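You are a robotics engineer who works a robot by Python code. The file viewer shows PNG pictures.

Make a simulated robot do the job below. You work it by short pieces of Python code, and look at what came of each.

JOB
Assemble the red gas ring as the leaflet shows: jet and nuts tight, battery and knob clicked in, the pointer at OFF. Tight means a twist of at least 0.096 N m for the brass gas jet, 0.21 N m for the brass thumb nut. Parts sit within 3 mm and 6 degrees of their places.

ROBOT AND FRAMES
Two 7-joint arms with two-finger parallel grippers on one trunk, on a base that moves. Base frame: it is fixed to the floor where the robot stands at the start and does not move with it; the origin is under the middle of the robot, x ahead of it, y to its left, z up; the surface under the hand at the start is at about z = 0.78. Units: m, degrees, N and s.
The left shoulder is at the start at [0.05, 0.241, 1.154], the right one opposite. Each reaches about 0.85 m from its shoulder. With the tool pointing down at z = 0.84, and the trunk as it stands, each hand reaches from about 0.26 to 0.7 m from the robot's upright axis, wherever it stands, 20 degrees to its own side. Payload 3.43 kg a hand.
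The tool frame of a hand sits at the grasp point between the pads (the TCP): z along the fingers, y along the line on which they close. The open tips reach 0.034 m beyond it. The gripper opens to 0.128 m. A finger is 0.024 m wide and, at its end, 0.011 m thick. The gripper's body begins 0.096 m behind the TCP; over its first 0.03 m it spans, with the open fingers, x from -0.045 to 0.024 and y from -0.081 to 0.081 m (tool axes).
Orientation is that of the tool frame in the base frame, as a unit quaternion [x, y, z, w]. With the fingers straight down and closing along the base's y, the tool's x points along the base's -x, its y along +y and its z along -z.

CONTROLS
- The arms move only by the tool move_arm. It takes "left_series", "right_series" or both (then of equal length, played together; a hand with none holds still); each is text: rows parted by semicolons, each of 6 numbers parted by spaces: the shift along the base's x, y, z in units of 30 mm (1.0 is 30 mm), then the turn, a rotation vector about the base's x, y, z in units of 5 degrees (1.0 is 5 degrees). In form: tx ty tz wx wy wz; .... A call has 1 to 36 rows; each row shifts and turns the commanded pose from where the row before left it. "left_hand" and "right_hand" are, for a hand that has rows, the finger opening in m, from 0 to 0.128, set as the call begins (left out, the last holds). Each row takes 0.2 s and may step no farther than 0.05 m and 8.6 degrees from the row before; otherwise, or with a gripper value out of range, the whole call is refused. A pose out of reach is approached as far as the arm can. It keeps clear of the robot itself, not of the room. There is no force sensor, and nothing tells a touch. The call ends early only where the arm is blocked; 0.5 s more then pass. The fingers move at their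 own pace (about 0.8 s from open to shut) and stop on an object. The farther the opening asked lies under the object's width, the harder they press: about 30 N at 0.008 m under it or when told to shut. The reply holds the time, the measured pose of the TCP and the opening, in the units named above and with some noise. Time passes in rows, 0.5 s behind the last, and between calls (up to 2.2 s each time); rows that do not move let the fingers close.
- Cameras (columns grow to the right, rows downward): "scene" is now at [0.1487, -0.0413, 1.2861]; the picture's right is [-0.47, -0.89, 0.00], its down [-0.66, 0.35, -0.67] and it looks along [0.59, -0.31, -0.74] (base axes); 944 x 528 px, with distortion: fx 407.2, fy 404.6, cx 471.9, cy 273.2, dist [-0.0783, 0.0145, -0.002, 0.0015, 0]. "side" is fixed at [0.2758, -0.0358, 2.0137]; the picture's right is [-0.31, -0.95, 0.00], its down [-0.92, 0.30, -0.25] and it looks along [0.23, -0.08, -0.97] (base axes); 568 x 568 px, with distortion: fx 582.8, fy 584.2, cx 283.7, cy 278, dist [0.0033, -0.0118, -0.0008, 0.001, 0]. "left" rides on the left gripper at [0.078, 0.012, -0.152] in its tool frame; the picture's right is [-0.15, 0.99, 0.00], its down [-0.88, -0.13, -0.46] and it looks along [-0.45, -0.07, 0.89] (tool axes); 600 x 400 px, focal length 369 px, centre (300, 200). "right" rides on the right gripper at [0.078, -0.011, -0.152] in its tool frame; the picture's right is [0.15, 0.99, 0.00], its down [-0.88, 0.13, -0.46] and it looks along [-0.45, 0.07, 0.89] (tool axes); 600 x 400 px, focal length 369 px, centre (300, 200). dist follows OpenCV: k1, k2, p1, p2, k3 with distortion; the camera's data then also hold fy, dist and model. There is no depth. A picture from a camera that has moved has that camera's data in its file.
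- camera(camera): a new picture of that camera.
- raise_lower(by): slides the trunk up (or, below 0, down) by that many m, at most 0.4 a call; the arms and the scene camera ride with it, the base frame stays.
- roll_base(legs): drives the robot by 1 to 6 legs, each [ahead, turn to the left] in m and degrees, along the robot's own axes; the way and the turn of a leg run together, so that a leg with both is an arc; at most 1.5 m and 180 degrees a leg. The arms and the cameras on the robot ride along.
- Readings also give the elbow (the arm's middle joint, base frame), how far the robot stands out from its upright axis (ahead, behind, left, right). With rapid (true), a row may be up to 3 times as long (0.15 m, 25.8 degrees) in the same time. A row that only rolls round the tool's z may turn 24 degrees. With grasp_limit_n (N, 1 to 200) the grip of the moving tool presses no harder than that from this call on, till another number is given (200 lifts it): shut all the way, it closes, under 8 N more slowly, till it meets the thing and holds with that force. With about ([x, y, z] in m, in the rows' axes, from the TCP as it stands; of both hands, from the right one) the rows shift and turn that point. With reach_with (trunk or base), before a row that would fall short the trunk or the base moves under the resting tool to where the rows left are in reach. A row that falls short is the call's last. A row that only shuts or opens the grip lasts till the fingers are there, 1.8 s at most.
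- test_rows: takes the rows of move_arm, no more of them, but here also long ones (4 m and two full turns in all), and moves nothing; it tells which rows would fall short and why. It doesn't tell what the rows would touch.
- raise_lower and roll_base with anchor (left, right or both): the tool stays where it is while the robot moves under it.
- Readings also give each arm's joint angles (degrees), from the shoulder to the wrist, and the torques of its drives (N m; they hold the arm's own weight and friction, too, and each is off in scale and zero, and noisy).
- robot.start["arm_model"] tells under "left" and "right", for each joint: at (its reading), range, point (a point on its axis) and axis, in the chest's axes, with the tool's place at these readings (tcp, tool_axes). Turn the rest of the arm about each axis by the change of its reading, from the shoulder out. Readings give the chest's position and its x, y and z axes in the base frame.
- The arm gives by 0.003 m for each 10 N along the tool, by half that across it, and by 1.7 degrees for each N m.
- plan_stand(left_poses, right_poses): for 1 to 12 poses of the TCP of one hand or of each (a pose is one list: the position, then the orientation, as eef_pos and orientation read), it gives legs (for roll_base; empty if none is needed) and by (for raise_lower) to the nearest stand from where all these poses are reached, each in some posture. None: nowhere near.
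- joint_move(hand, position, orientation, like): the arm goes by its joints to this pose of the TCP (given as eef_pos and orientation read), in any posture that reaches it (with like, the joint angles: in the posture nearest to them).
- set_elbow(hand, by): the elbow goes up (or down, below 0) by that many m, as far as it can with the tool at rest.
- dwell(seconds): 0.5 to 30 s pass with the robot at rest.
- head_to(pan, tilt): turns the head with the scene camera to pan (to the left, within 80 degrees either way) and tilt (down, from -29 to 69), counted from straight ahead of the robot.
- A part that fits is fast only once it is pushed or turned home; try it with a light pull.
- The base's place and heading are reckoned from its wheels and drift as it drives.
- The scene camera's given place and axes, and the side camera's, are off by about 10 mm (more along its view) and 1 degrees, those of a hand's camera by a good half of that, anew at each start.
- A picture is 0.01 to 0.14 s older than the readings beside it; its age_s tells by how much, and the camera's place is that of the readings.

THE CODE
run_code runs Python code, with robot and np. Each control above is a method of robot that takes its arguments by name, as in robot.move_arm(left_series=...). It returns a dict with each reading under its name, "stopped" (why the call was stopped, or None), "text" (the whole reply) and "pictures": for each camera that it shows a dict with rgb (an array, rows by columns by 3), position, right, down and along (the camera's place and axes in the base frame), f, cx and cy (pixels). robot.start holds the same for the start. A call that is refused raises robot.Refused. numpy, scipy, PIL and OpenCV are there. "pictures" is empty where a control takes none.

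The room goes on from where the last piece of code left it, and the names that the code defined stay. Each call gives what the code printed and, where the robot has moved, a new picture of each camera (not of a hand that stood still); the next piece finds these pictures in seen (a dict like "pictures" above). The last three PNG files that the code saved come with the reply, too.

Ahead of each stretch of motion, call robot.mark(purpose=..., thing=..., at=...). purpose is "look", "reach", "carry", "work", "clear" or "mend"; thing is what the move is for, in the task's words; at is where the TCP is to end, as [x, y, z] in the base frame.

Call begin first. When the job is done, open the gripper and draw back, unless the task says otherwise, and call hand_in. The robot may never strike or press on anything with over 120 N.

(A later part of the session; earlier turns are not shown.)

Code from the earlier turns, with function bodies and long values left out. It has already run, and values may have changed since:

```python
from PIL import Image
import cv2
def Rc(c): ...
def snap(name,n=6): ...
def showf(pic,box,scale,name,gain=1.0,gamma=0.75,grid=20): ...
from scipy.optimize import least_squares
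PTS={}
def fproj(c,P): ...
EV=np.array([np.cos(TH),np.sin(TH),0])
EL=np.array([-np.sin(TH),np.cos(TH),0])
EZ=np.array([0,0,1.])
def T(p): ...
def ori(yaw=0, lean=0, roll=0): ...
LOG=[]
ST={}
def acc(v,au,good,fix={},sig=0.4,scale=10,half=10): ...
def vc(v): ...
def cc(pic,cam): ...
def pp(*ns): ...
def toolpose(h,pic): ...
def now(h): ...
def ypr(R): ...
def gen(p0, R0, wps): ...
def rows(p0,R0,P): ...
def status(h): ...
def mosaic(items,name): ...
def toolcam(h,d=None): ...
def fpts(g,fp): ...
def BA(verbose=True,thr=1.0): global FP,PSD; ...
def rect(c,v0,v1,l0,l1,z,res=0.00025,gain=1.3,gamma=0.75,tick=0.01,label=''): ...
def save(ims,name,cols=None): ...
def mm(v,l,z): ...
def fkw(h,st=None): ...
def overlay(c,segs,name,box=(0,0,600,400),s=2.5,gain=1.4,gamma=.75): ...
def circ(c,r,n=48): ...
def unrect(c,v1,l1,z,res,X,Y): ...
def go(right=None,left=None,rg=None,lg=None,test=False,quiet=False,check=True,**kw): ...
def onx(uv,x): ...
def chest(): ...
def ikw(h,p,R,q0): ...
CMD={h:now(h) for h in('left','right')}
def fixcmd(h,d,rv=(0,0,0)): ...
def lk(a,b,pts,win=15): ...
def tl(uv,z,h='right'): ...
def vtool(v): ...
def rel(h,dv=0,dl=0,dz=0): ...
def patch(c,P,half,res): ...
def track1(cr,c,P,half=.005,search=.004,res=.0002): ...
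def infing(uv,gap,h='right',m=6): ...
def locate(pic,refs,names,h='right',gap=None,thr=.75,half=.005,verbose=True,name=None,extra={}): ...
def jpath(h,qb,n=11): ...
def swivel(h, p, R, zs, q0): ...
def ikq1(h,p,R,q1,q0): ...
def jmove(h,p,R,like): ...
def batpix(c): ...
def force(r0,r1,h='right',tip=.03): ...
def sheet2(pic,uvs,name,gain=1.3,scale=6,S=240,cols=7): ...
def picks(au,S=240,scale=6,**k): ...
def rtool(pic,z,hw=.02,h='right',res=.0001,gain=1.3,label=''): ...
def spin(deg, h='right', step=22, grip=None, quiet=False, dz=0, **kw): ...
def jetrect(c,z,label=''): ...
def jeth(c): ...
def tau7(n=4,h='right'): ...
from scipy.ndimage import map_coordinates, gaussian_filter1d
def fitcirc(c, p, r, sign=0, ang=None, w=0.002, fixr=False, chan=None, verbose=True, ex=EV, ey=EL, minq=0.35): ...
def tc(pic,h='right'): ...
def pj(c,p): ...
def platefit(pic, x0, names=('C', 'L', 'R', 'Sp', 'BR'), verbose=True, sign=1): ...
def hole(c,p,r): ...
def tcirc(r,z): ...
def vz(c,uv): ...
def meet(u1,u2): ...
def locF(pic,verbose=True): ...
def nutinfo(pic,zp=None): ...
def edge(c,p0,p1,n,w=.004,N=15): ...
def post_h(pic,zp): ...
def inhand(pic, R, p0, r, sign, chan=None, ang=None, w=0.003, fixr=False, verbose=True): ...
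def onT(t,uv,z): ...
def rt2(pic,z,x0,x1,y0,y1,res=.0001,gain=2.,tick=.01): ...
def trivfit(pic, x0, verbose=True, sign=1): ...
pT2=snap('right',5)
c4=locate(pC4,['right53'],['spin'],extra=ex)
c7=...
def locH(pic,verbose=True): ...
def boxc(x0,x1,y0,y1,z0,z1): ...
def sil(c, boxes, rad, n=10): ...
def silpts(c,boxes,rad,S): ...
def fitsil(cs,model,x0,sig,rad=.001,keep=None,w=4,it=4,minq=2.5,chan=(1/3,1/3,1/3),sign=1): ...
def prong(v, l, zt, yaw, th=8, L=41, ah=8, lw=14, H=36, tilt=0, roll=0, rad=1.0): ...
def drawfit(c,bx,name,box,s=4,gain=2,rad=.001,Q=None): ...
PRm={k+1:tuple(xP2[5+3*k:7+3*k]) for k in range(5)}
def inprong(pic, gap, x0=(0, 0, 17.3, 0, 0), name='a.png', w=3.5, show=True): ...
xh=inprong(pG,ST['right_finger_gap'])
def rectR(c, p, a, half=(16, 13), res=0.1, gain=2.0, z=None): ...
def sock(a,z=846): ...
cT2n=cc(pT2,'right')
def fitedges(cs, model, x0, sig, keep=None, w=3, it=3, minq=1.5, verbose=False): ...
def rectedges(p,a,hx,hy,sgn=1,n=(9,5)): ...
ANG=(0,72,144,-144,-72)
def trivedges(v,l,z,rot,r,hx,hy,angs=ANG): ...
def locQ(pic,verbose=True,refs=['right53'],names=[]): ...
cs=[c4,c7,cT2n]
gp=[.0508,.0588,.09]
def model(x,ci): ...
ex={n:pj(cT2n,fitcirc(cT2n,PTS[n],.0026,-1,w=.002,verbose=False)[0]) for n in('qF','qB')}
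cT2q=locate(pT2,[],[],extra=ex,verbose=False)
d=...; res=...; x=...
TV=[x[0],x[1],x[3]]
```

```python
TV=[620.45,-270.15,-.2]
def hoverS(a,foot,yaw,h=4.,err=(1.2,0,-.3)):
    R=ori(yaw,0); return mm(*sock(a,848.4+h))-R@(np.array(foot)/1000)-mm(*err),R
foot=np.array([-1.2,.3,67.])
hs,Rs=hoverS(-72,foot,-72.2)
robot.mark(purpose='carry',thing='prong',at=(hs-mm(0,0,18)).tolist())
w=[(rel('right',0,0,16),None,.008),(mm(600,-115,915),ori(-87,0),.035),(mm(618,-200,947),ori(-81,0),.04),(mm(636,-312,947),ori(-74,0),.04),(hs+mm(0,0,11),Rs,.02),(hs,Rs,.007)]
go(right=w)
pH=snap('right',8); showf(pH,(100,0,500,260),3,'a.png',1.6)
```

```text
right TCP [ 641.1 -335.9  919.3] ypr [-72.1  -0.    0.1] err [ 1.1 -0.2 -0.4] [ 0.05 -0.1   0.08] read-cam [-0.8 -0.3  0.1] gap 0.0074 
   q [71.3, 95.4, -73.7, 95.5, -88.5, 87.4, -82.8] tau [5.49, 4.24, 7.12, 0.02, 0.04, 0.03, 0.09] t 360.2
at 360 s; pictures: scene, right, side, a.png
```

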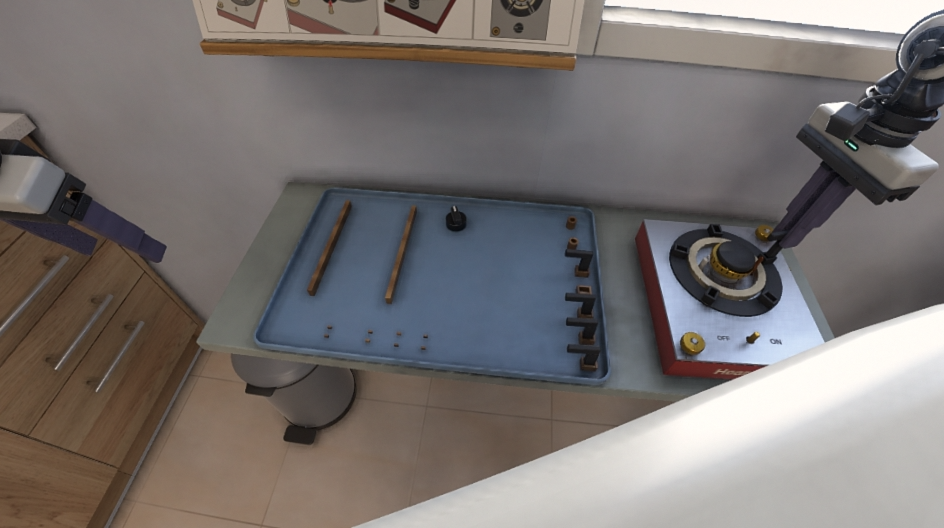

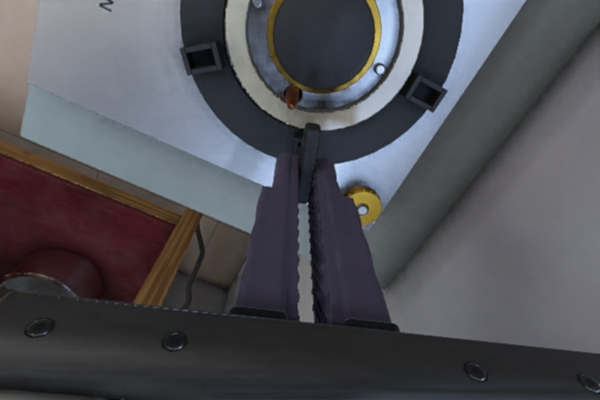

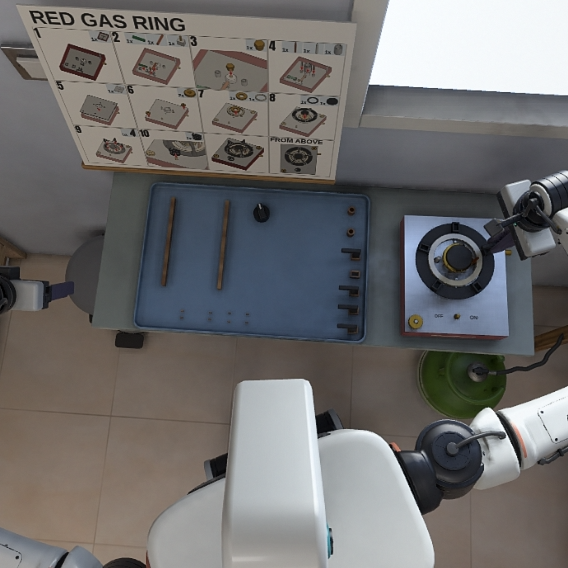

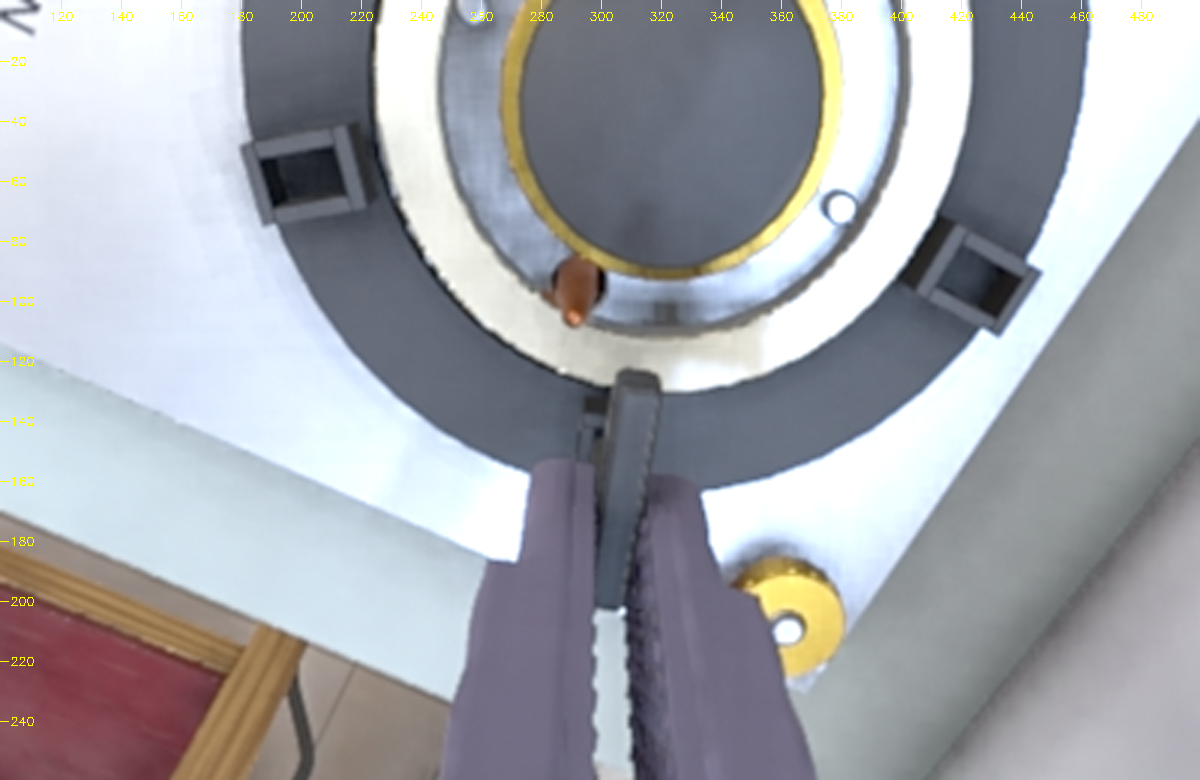

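```python
DONE=[]
def measS(pic,a,foot,file='a.png'):
    c=cc(pic,'right'); tp,tR=toolpose('right',pic); gap=ST['right_finger_gap']
    t=toolcam('right'); R=Rc(c).T@Rc(t); p=c['position']-R@t['position']
    an=[b for b in ANG if b!=a and b not in DONE]
    x,res,d=fitedges([c],lambda x,ci:trivedges(x[0],x[1],x[2],x[3],70,7.49,4.47,an),[TV[0],TV[1],848.4,TV[2]],[2,2,1,.5],keep=lambda ci,u,P: not infing(u,gap,'right'),w=4)
    S=mm(x[0]+70*np.cos(np.radians(a+x[3])),x[1]+70*np.sin(np.radians(a+x[3])),x[2]); F=p+R@(np.array(foot)/1000)
    print('trivet',np.round(x,2),round(res,2),len(d[0][0]),'socket in tool',np.round(R.T@(S-p)*1000,2),'yaw off',round(a+x[3]-ypr(R)[0],2),'socket-foot',np.round(T(S-F)*1000,2))
    er=np.cos(np.radians(a+x[3]))*EV+np.sin(np.radians(a+x[3]))*EL; et=np.cross(EZ,er)
    rc=lambda C,hx,hy,e1,e2:[C+(i*hx*e1+j*hy*e2)/1000 for i,j in((1,1),(1,-1),(-1,-1),(-1,1),(1,1))]
    overlay(c,[rc(S,10.5,7.5,er,et),rc(S,7.5,4.5,er,et)],file,(280,118,330,168),14,2.6)
    im=np.array(Image.open(file)); uv=(fproj(c,np.array(rc(F,7,4,R[:,0],R[:,1])))-[280,118]+.5)*14
    showf(c,(280,118,330,168),14,file,2.6); raw=np.array(Image.open(file))
    cv2.polylines(im,[np.round(uv).astype(np.int32)],False,(0,255,0),1); save([raw,im],file)
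    return T(S-F)*1000
dS=measS(pH,-72,foot)
xh2=inprong(pH,ST['right_finger_gap'],x0=xh,name='b.png',w=2.5)
```

```text
trivet [ 620.73 -269.66  847.96   -0.15] 0.11 56 socket in tool [-0.73  0.83 71.33] yaw off -0.03 socket-foot [ 0.37  0.62 -4.33]
in hand [-1.55  1.61 18.11  2.71  0.26] 0.19
at 360 s; pictures: a.png, b.png
```

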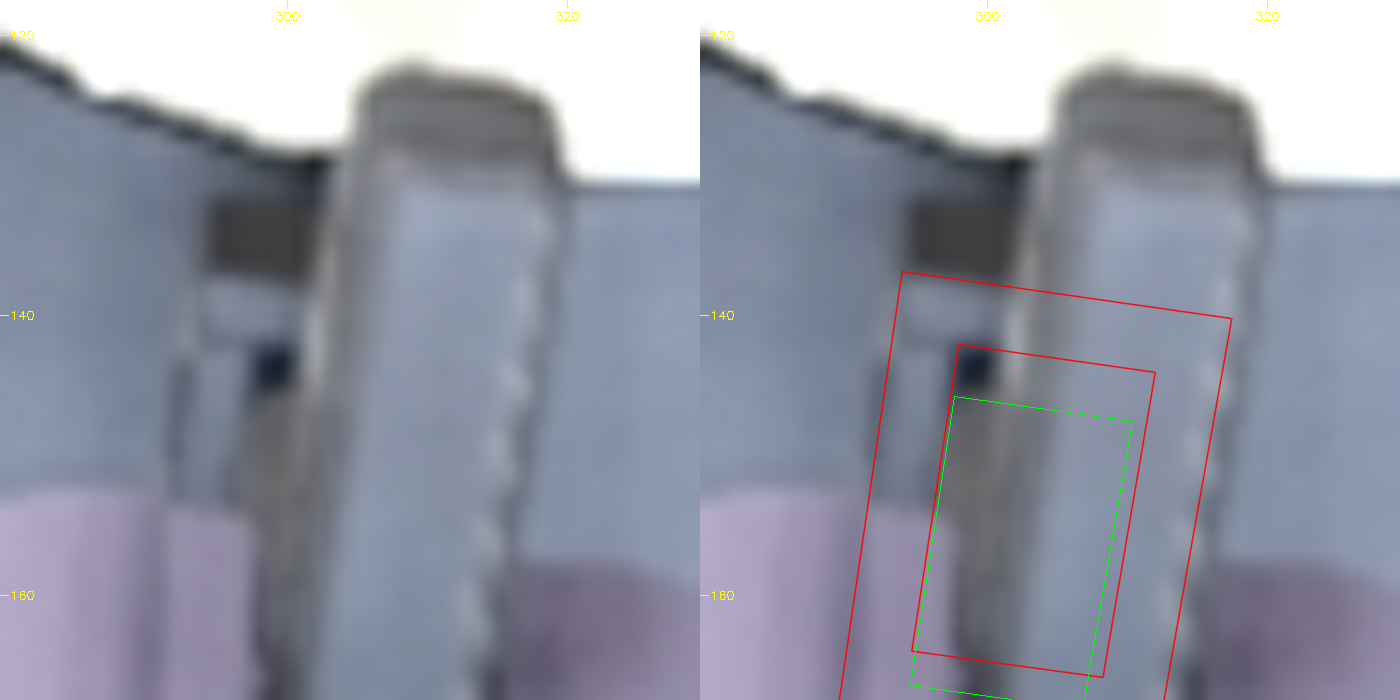

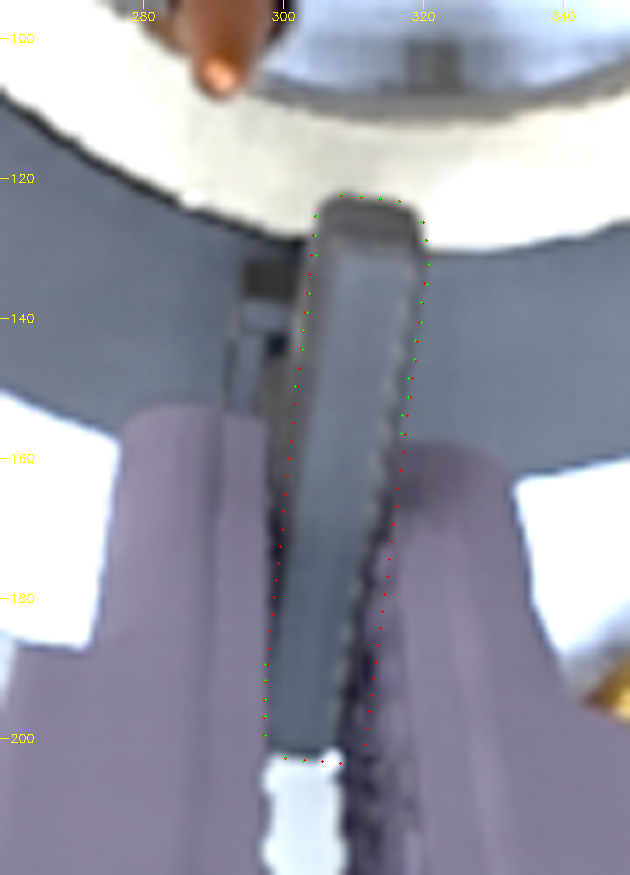

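```python
def err():
    p,R=now('right'); return np.round(T(p-CMD['right'][0])*1000,1)
r0=LOG[-1]; e0=err()
go(right=[(rel('right',dS[0],dS[1],-2),None,.002),(rel('right',dS[0],dS[1],-7),None,.0017)]); print('F',force(r0,LOG[-1]),err()-e0)
pI=snap('right',8); dS2=measS(pI,-72,foot)
```

```text
right TCP [ 642.  -334.4  911.7] ypr [-72.2   0.2   0.2] err [ 1.6  0.8 -1. ] [-0.09 -0.22 -0.  ] read-cam [-4.3 -1.2  1.5] gap 0.0074 
   q [70.6, 95.3, -74.3, 95.5, -88.7, 86.1, -82.7] tau [6.09, 3.32, 7.52, -0.08, 0.02, 0.07, 0.03] t 361.5
F [-0.5 -0.7 -0.6] [ 0.5  1.  -0.6]
trivet [ 621.57 -269.27  847.49   -0.21] 0.18 56 socket in tool [-1.61  0.22 64.16] yaw off -0.0 socket-foot [ 0.04 -0.41  2.84]
at 362 s; pictures: scene, right, side, a.png
```

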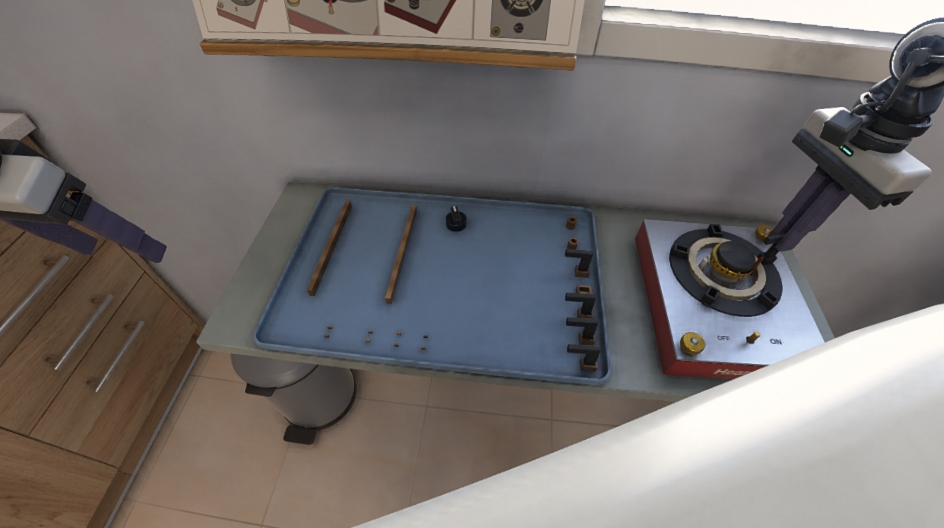

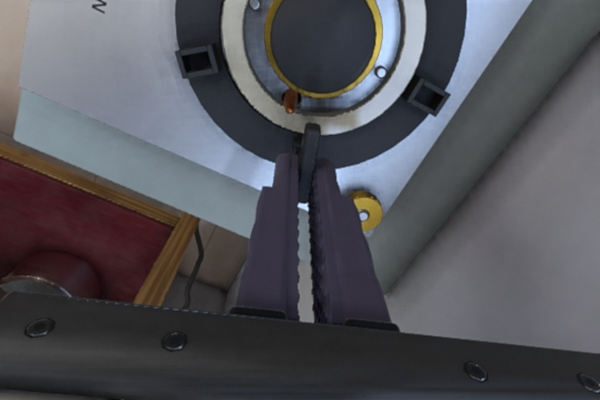

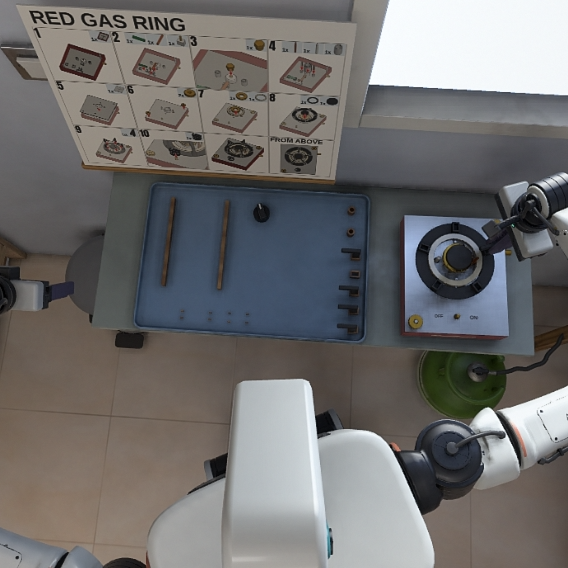

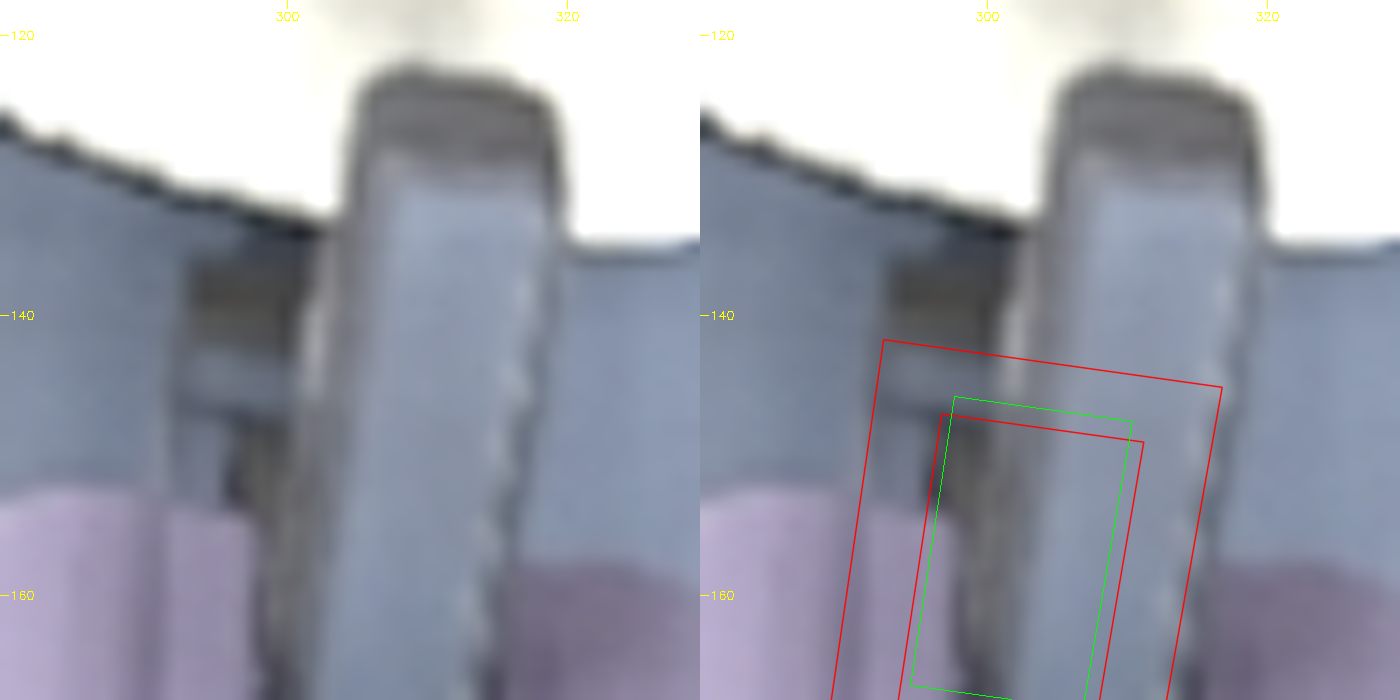

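```python
r0=LOG[-1]; e0=err()
go(right=[(rel('right',0,-.2,-9),None,.003),(rel('right',0,-.2,-12.3),None,.0017)]); print('F',force(r0,LOG[-1]),err()-e0)
pI=snap('right',8); dS2=measS(pI,-72,foot)
```

```text
right TCP [ 640.2 -337.1  904.5] ypr [-72.2   0.1   0.2] err [-0.1 -1.8  4.1] [-0.04 -0.25  0.02] read-cam [-1.8  2.1  1.6] gap 0.0074 
   q [69.7, 95.2, -75.0, 95.4, -88.8, 84.5, -82.7] tau [3.53, 2.47, 4.69, -0.31, 0.08, -0.35, 0.09] t 362.9
F [-1.1  0.   9.6] [-1.7 -2.6  5.1]
trivet [ 620.01 -271.77  847.75   -0.16] 0.11 56 socket in tool [-1.5   0.53 56.75] yaw off 0.02 socket-foot [ 0.27 -0.21 10.25]
at 363 s; pictures: scene, right, side, a.png
```

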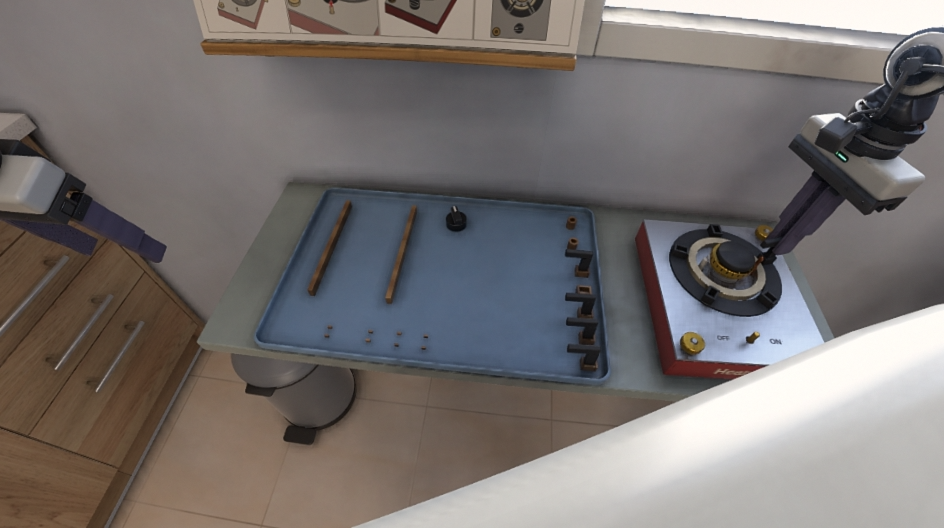

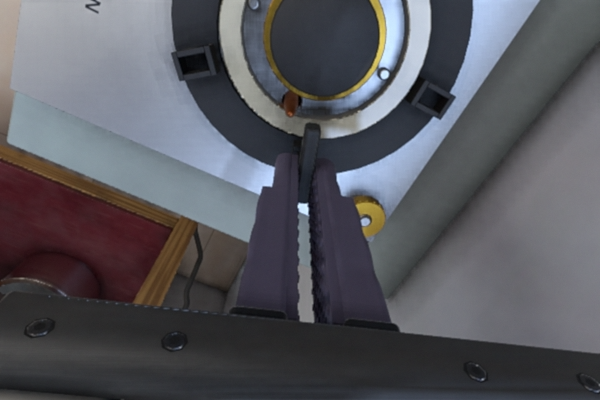

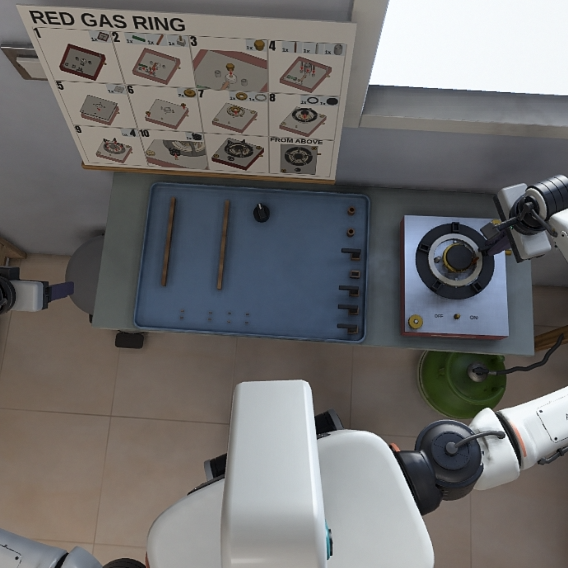

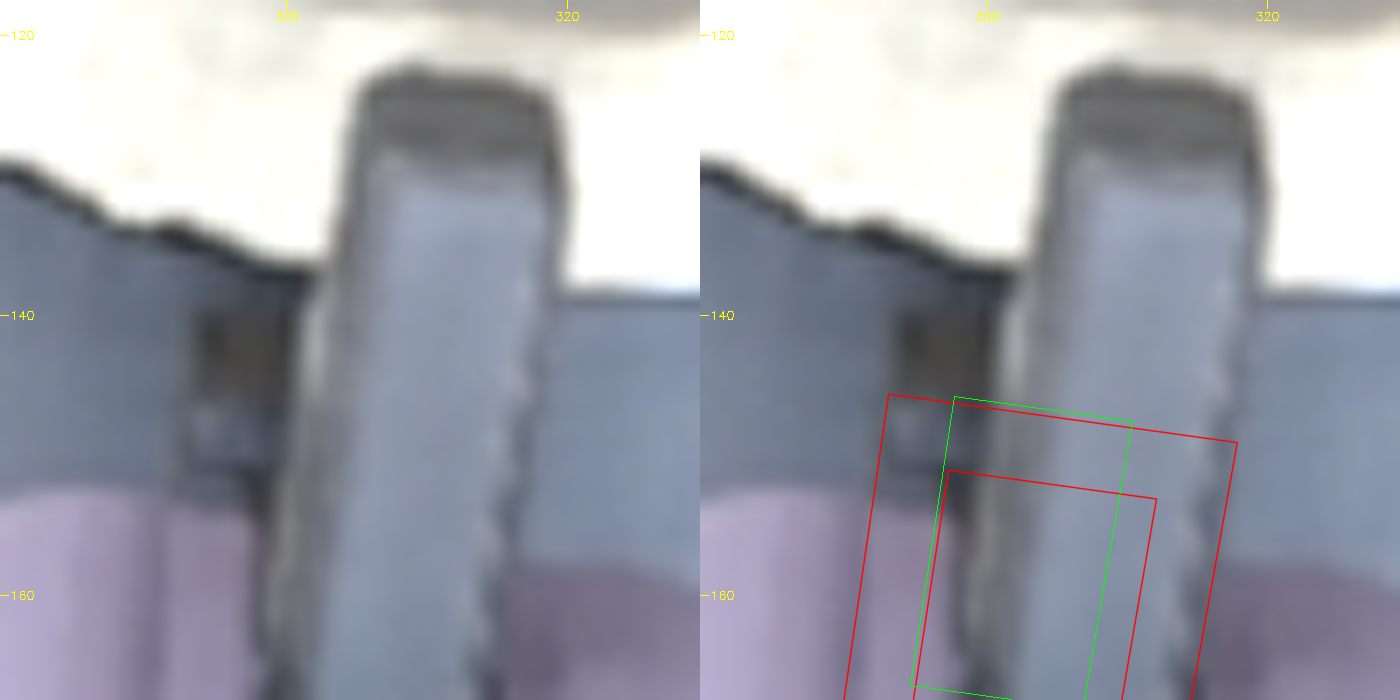

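```python
DONE=[-72]
robot.mark(purpose='clear',thing='prong',at=rel('right',0,0,36).tolist())
go(right=[(rel('right',0,0,3.8),None,.004)],quiet=True)
go(right=[('wait',3),(rel('right',0,0,32),None,.012)],rg=.022)
pR1=snap('right',6); showf(pR1,(180,20,440,220),4,'a.png',2.0)
```

```text
right TCP [ 640.2 -336.3  935.8] ypr [-72.2   0.    0.1] err [-0.2 -0.9 -0.4] [ 0.02 -0.11  0.04] read-cam [-2.1  0.9  2.2] gap 0.0225 
   q [71.7, 95.5, -71.0, 95.7, -88.3, 90.5, -82.6] tau [5.95, 3.27, 6.71, -0.52, -0.01, 0.05, 0.02] t 365.6
at 366 s; pictures: scene, right, side, a.png
```

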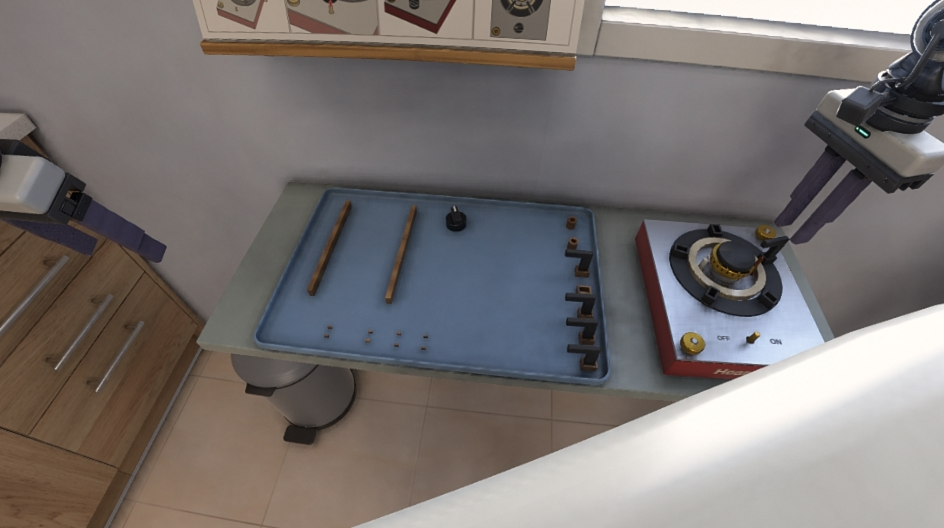

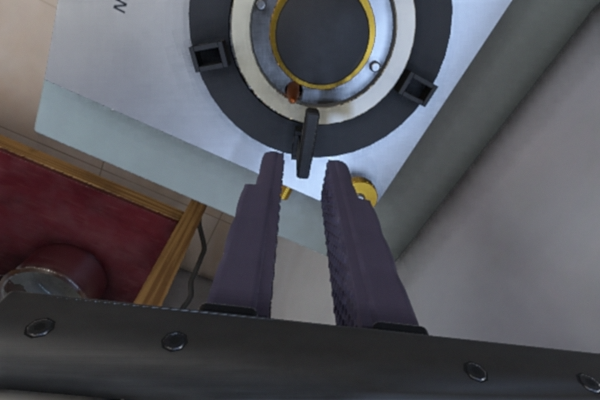

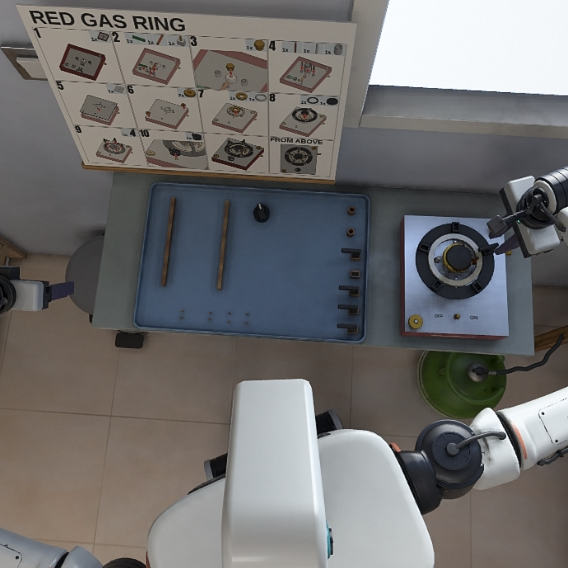

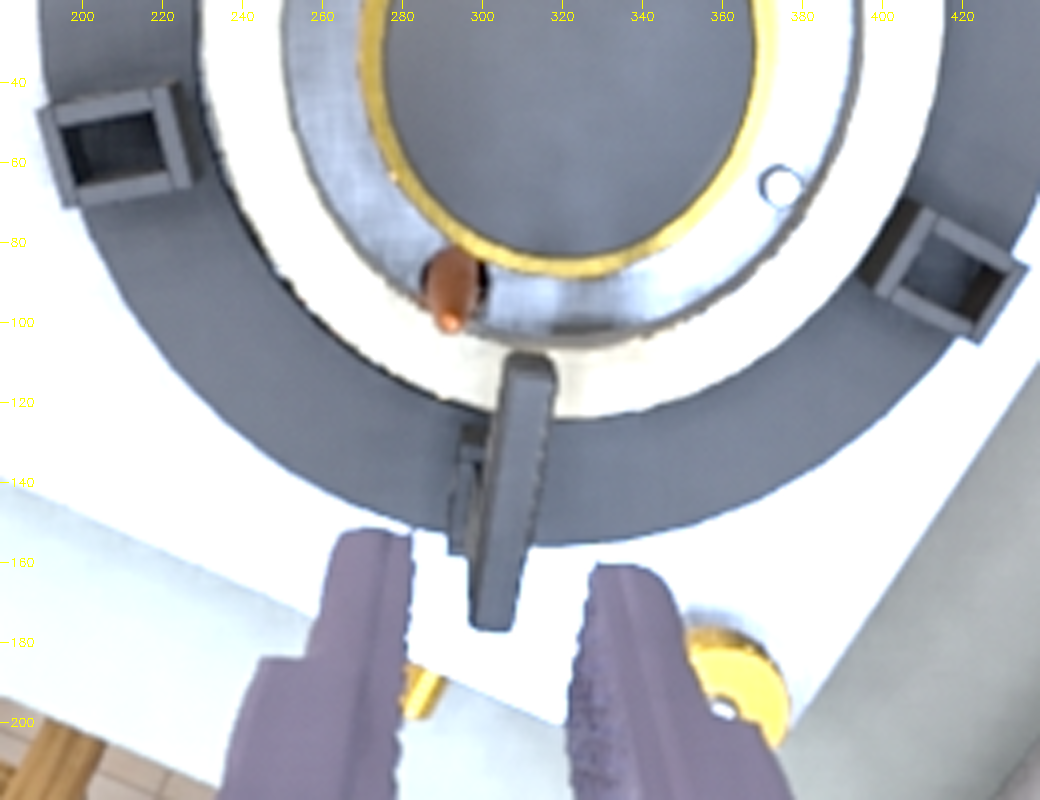

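```python
def checkP(pic,a,gap=.022,file=None):
    c=cc(pic,'right'); an=[b for b in ANG if b not in DONE]
    x,res,d=fitedges([c],lambda x,ci:trivedges(x[0],x[1],x[2],x[3],70,7.49,4.47,an),[TV[0],TV[1],848.4,TV[2]],[2,2,1,.5],keep=lambda ci,u,P: not infing(u,gap,'right'),w=4)
    b=np.radians(a+x[3]); er=np.array([np.cos(b),np.sin(b)]); et=np.array([-er[1],er[0]]); S=x[:2]+70*er
    def mdl(y,ci):
        q=S-er*50*np.sin(np.radians(y[0]))+et*y[1]; return prong(q[0],q[1],x[2]+40+y[3],a+x[3]+180+y[2],7.54,40.5,11.2,14,H=20,tilt=y[0])[:1]
    best=None
    for t0 in(0,4):
        y,res,d=fitsil([c],mdl,[t0,0,0,0],[4,1,1,.7],keep=lambda ci,u,P: not infing(u,gap,'right'),w=2.5,it=3,minq=6)
        if best is None or len(d[0][0])/(res+.1)>best[2]: best=(y,res,len(d[0][0])/(res+.1),d)
    print('trivet',np.round(x,2),'prong tilt,side,yaw,dz',np.round(best[0],2),round(best[1],2))
    if file: drawfit(c,mdl(best[0],0),file,(260,90,350,200),7,Q=best[3][0][1])
checkP(pR1,-72,file='b.png')
g=mm(PRm[1][0]-1.3,PRm[1][1]+.8,852); Rg=ori(-90.8,0)
robot.mark(purpose='reach',thing='prong',at=g.tolist())
go(right=[(mm(634,-150,930),ori(-86,0),.045),(mm(632,-80,898),Rg,.035),(g+mm(0,0,24),Rg,.018),(g,Rg,.008)],quiet=True)
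go(right=[('wait',1)],rg=0.0,grasp_limit_n=20)
pG=snap('right',8); cG=locH(pG)
xh=inprong(pG,ST['right_finger_gap'])
print('expected in tool',np.round(cG['tR'].T@(mm(*PRm[1],834.2)-cG['tp'])*1000,2))
```

```text
trivet [ 620.57 -270.66  847.1    -0.14] prong tilt,side,yaw,dz [ 0.04 -0.31 -0.18 -1.32] 0.29
right TCP [633.5 -66.9 851.1] ypr [-90.9   0.2  -0. ] err [ 1.7  0.2 -0.9] [-0.24  0.03 -0.07] read-cam [-3.2  0.8  1.3] gap 0.0075 
   q [72.5, 61.2, -80.7, 102.7, -99.6, 86.1, -23.3] tau [10.99, 2.03, 6.87, 1.6, 0.49, 0.28, 0.08] t 369.9
circle [687.43 -56.86 800.16] r 4.64 n 60 res 0.13
circle [737.37 -57.93 800.05] r 4.45 n 60 res 0.11
located [632.8 -66.7 850.5] [-90.87   0.23  -0.05] vs cmd [ 1.1  0.5 -1.5] {'igH': [0.1, -0.1], 'tcH': [-0.1, 0.0]}
in hand [-1.23  0.45 17.51  0.9   0.17] 0.1
expected in tool [-1.23  0.27 16.31]
at 370 s; pictures: scene, right, side, b.png, a.png
```

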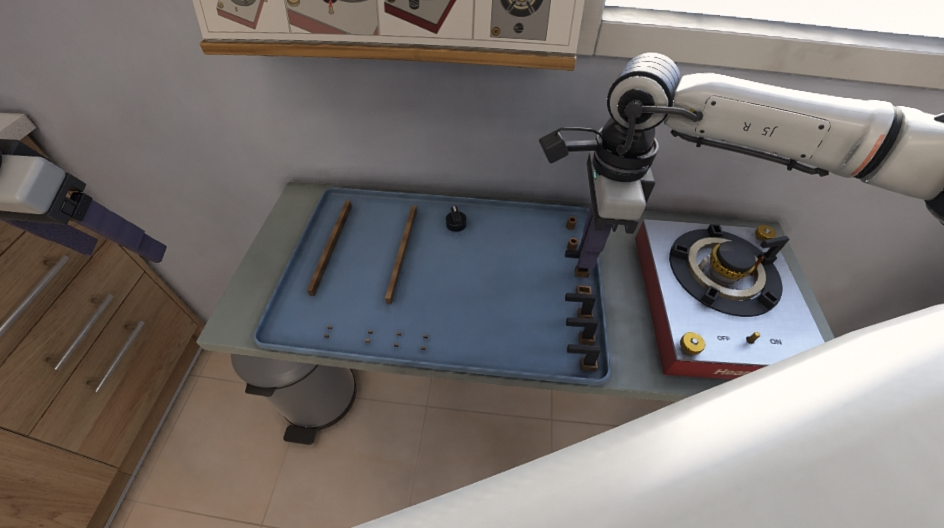

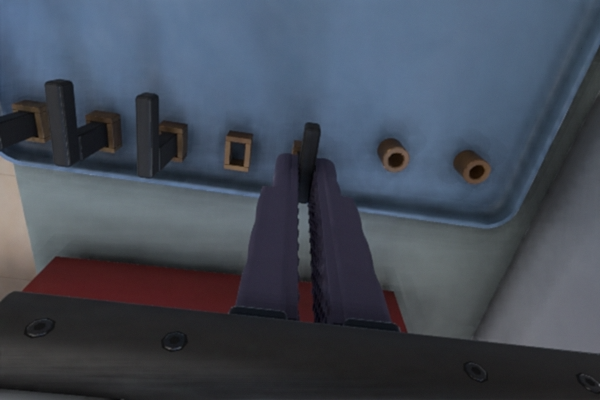

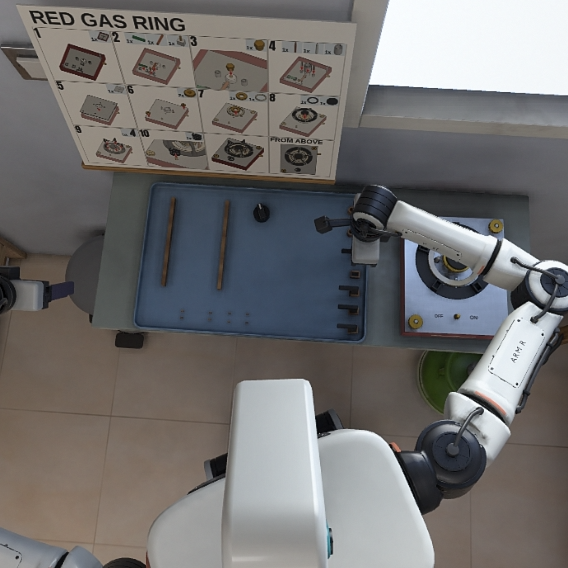

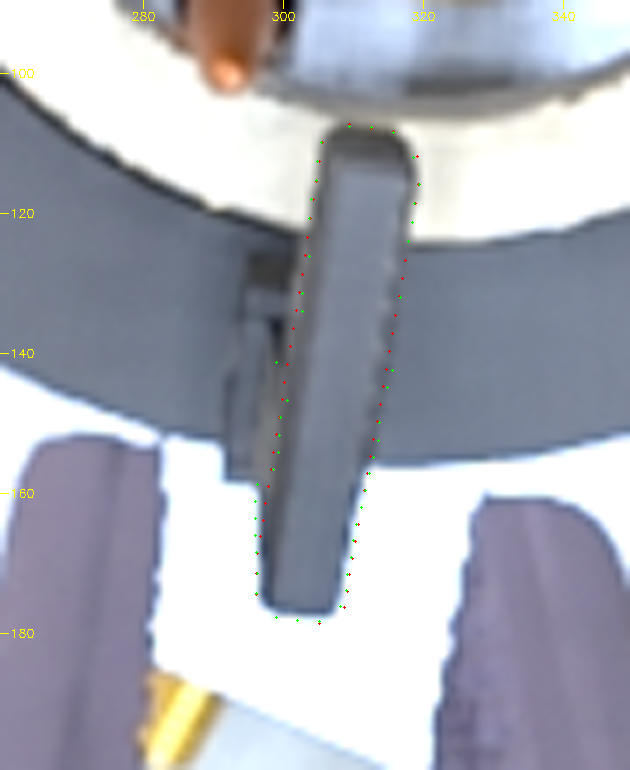

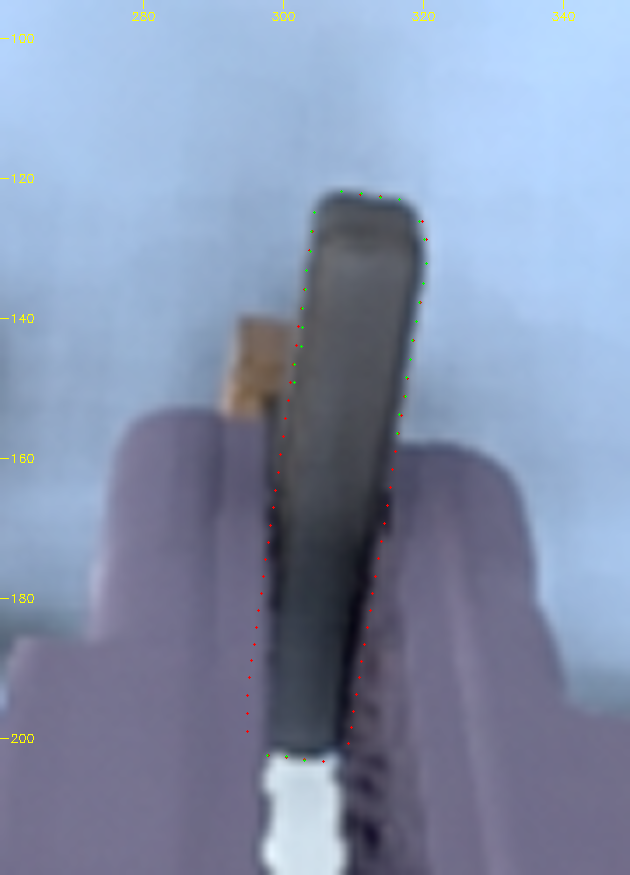

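```python
foot=np.array([-1.1,.3,66.8])
hs,Rs=hoverS(0,foot,-.2,err=(1.0,0.,-.2))
robot.mark(purpose='carry',thing='prong',at=(hs-mm(0,0,14.5)).tolist())
w=[(rel('right',0,0,16),None,.008),(mm(640,-112,912),ori(-68,0),.035),(mm(668,-200,940),ori(-32,0),.04),(hs+mm(-2,8,14),ori(-3,0),.03),(hs,Rs,.008)]
go(right=w)
pH=snap('right',8); dS=measS(pH,0,foot)
```

```text
right TCP [ 690.6 -271.   919.1] ypr [-0.4  0.3 -0.3] err [ 2.2 -0.4 -0.3] [-0.27 -0.28 -0.15] read-cam [-3.1  1.2  1.5] gap 0.0074 
   q [75.6, 81.7, -74.2, 88.9, -92.4, 91.5, -148.2] tau [9.2, 2.38, 7.67, 0.68, -0.07, 0.06, 0.03] t 373.6
trivet [ 622.48 -270.97  847.93   -0.23] 0.1 28 socket in tool [-1.57  0.14 71.2 ] yaw off 0.13 socket-foot [ 0.49 -0.18 -4.4 ]
at 374 s; pictures: scene, right, side, a.png
```

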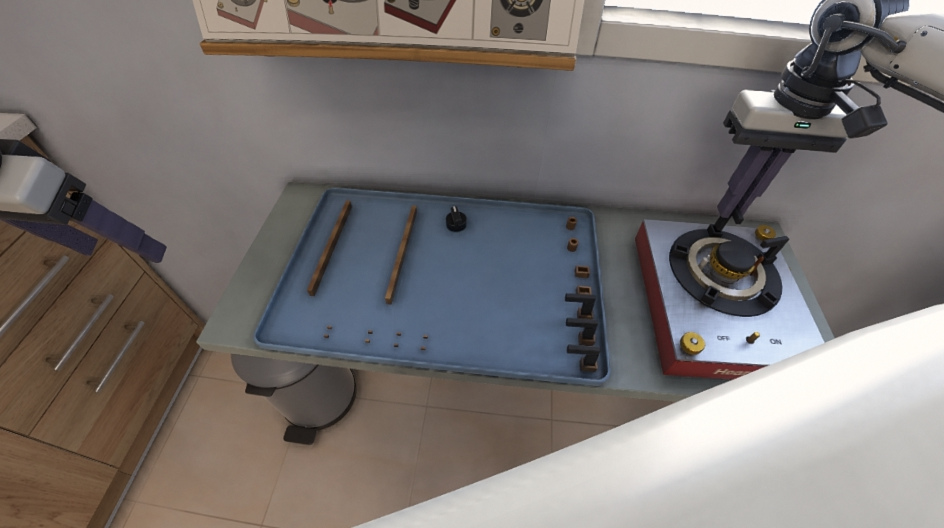

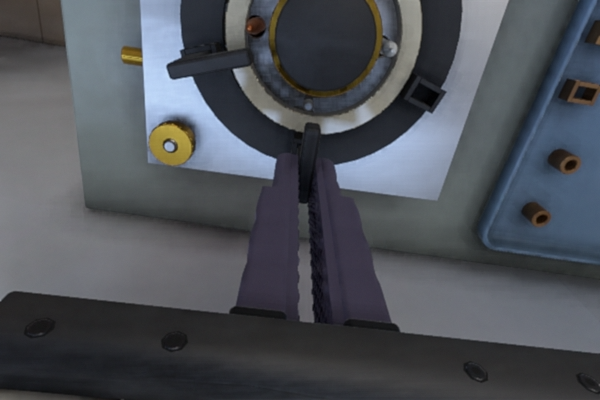

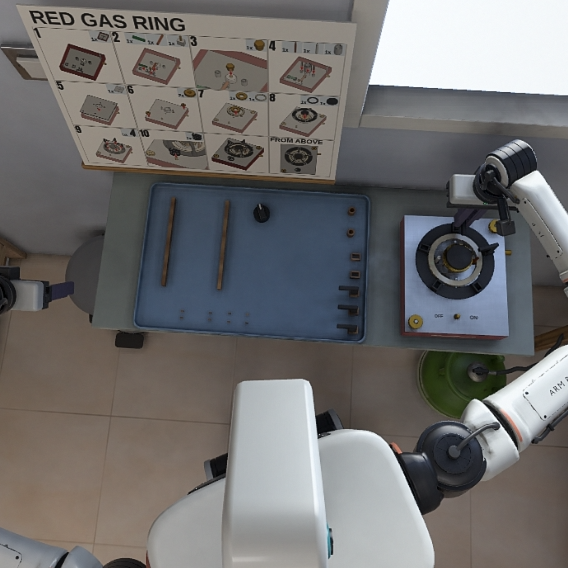

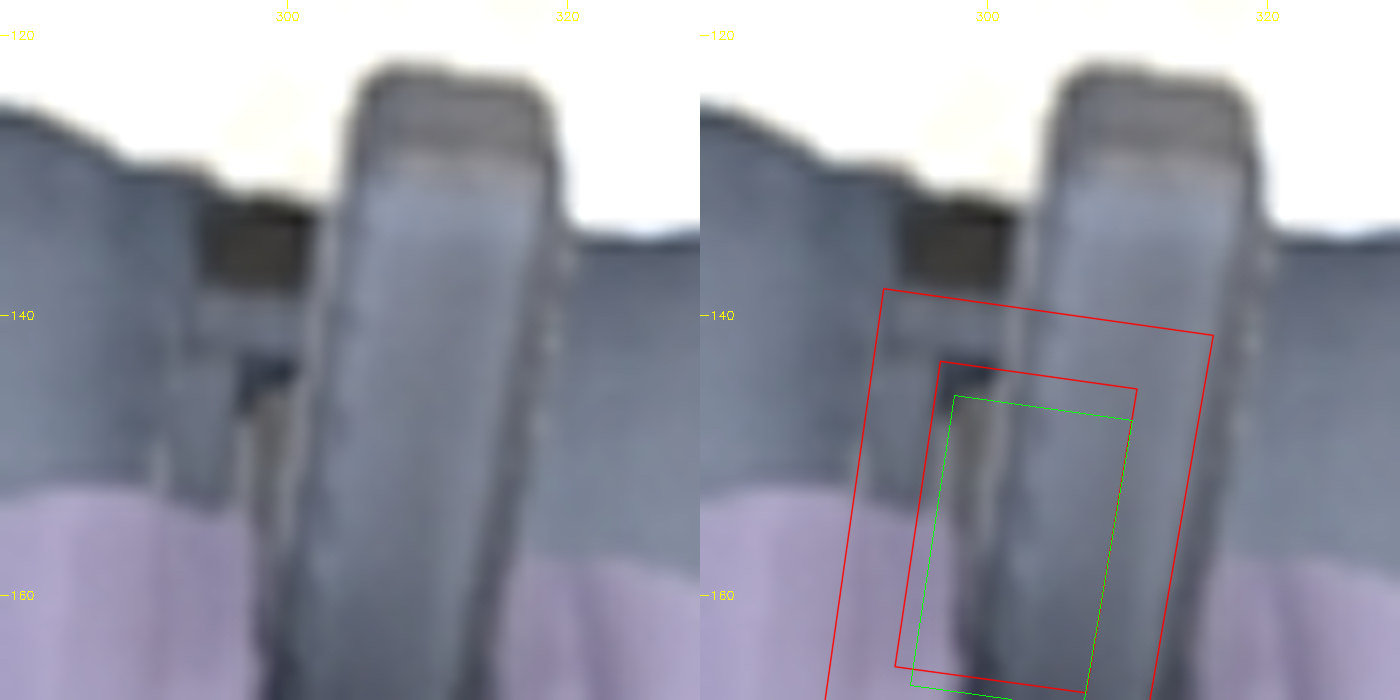

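```python
def insertP(a,dS,foot):
    r0=LOG[-1]; e0=err(); tot=-dS[2]+10.2+1.0
    go(right=[(rel('right',dS[0],dS[1],-2.3),None,.0025),(rel('right',dS[0],dS[1],dS[2]-2.6),None,.0017)],quiet=True)
    F=force(r0,LOG[-1]); e=err()-e0; print('F',F,e)
    if e[2]>1.2 or F[2]>4: print('blocked'); pI=snap('right',8); measS(pI,a,foot); return False
    go(right=[(rel('right',0,0,-(tot+dS[2]-2.6)),None,.003)]); print('F',force(r0,LOG[-1]),err()-e0)
    globals()['pI']=snap('right',8); return measS(globals()['pI'],a,foot)
ok=insertP(0,dS*[.8,1,1],foot)
```

```text
F [-0.9 -0.2 10.1] [-2.2  0.7  4.7]
blocked
trivet [ 620.44 -270.23  847.98   -0.14] 0.09 28 socket in tool [-1.24  0.62 68.85] yaw off 0.14 socket-foot [ 0.15  0.3  -2.05]
at 375 s; pictures: scene, side, a.png
```

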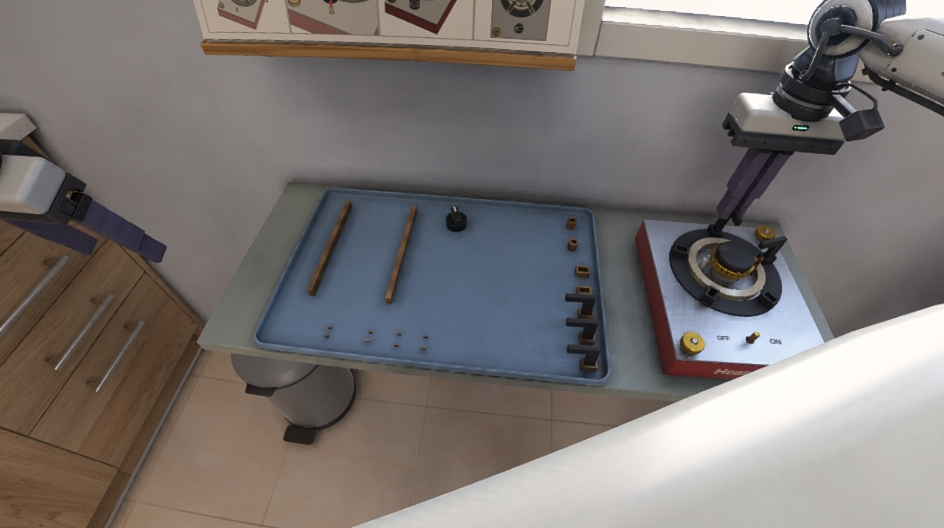

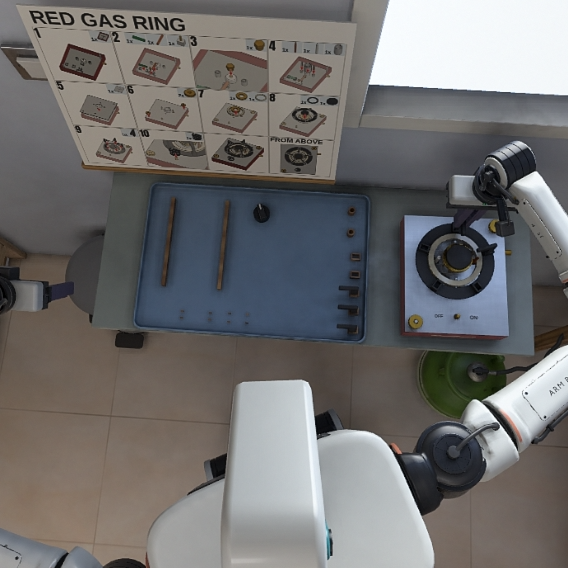

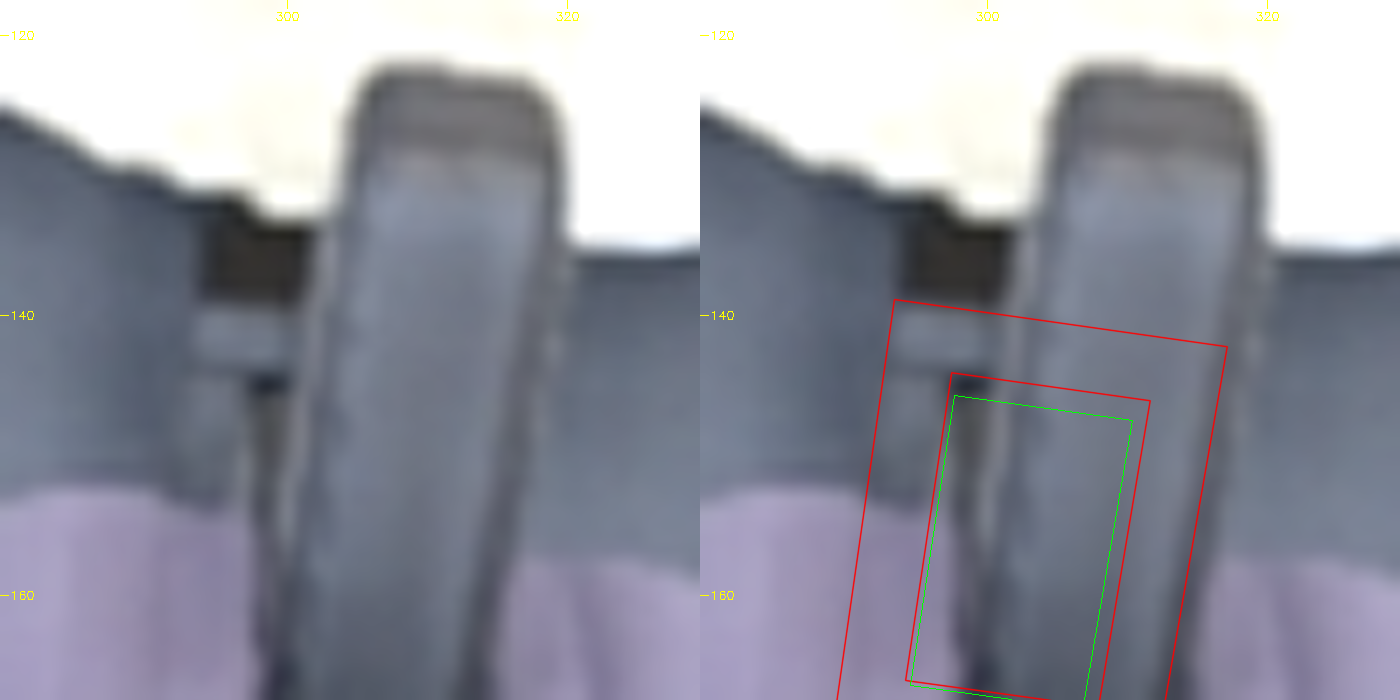

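```python
foot=np.array([-1.65,.3,68.8])
robot.mark(purpose='mend',thing='prong',at=rel('right',-.45,.35,-8.5).tolist())
go(right=[(rel('right',-.45,.35,4.9),None,.0025)],quiet=True); r0=LOG[-1]; e0=err()
pI=snap('right',8); dS=measS(pI,0,foot); print(e0)
```

```text
trivet [ 621.1  -270.03  848.34   -0.2 ] 0.1 28 socket in tool [-1.38  0.64 68.93] yaw off 0.11 socket-foot [-0.27  0.34 -0.13]
[ 1.2  0.1 -0. ]
at 375 s; pictures: scene, side, a.png
```

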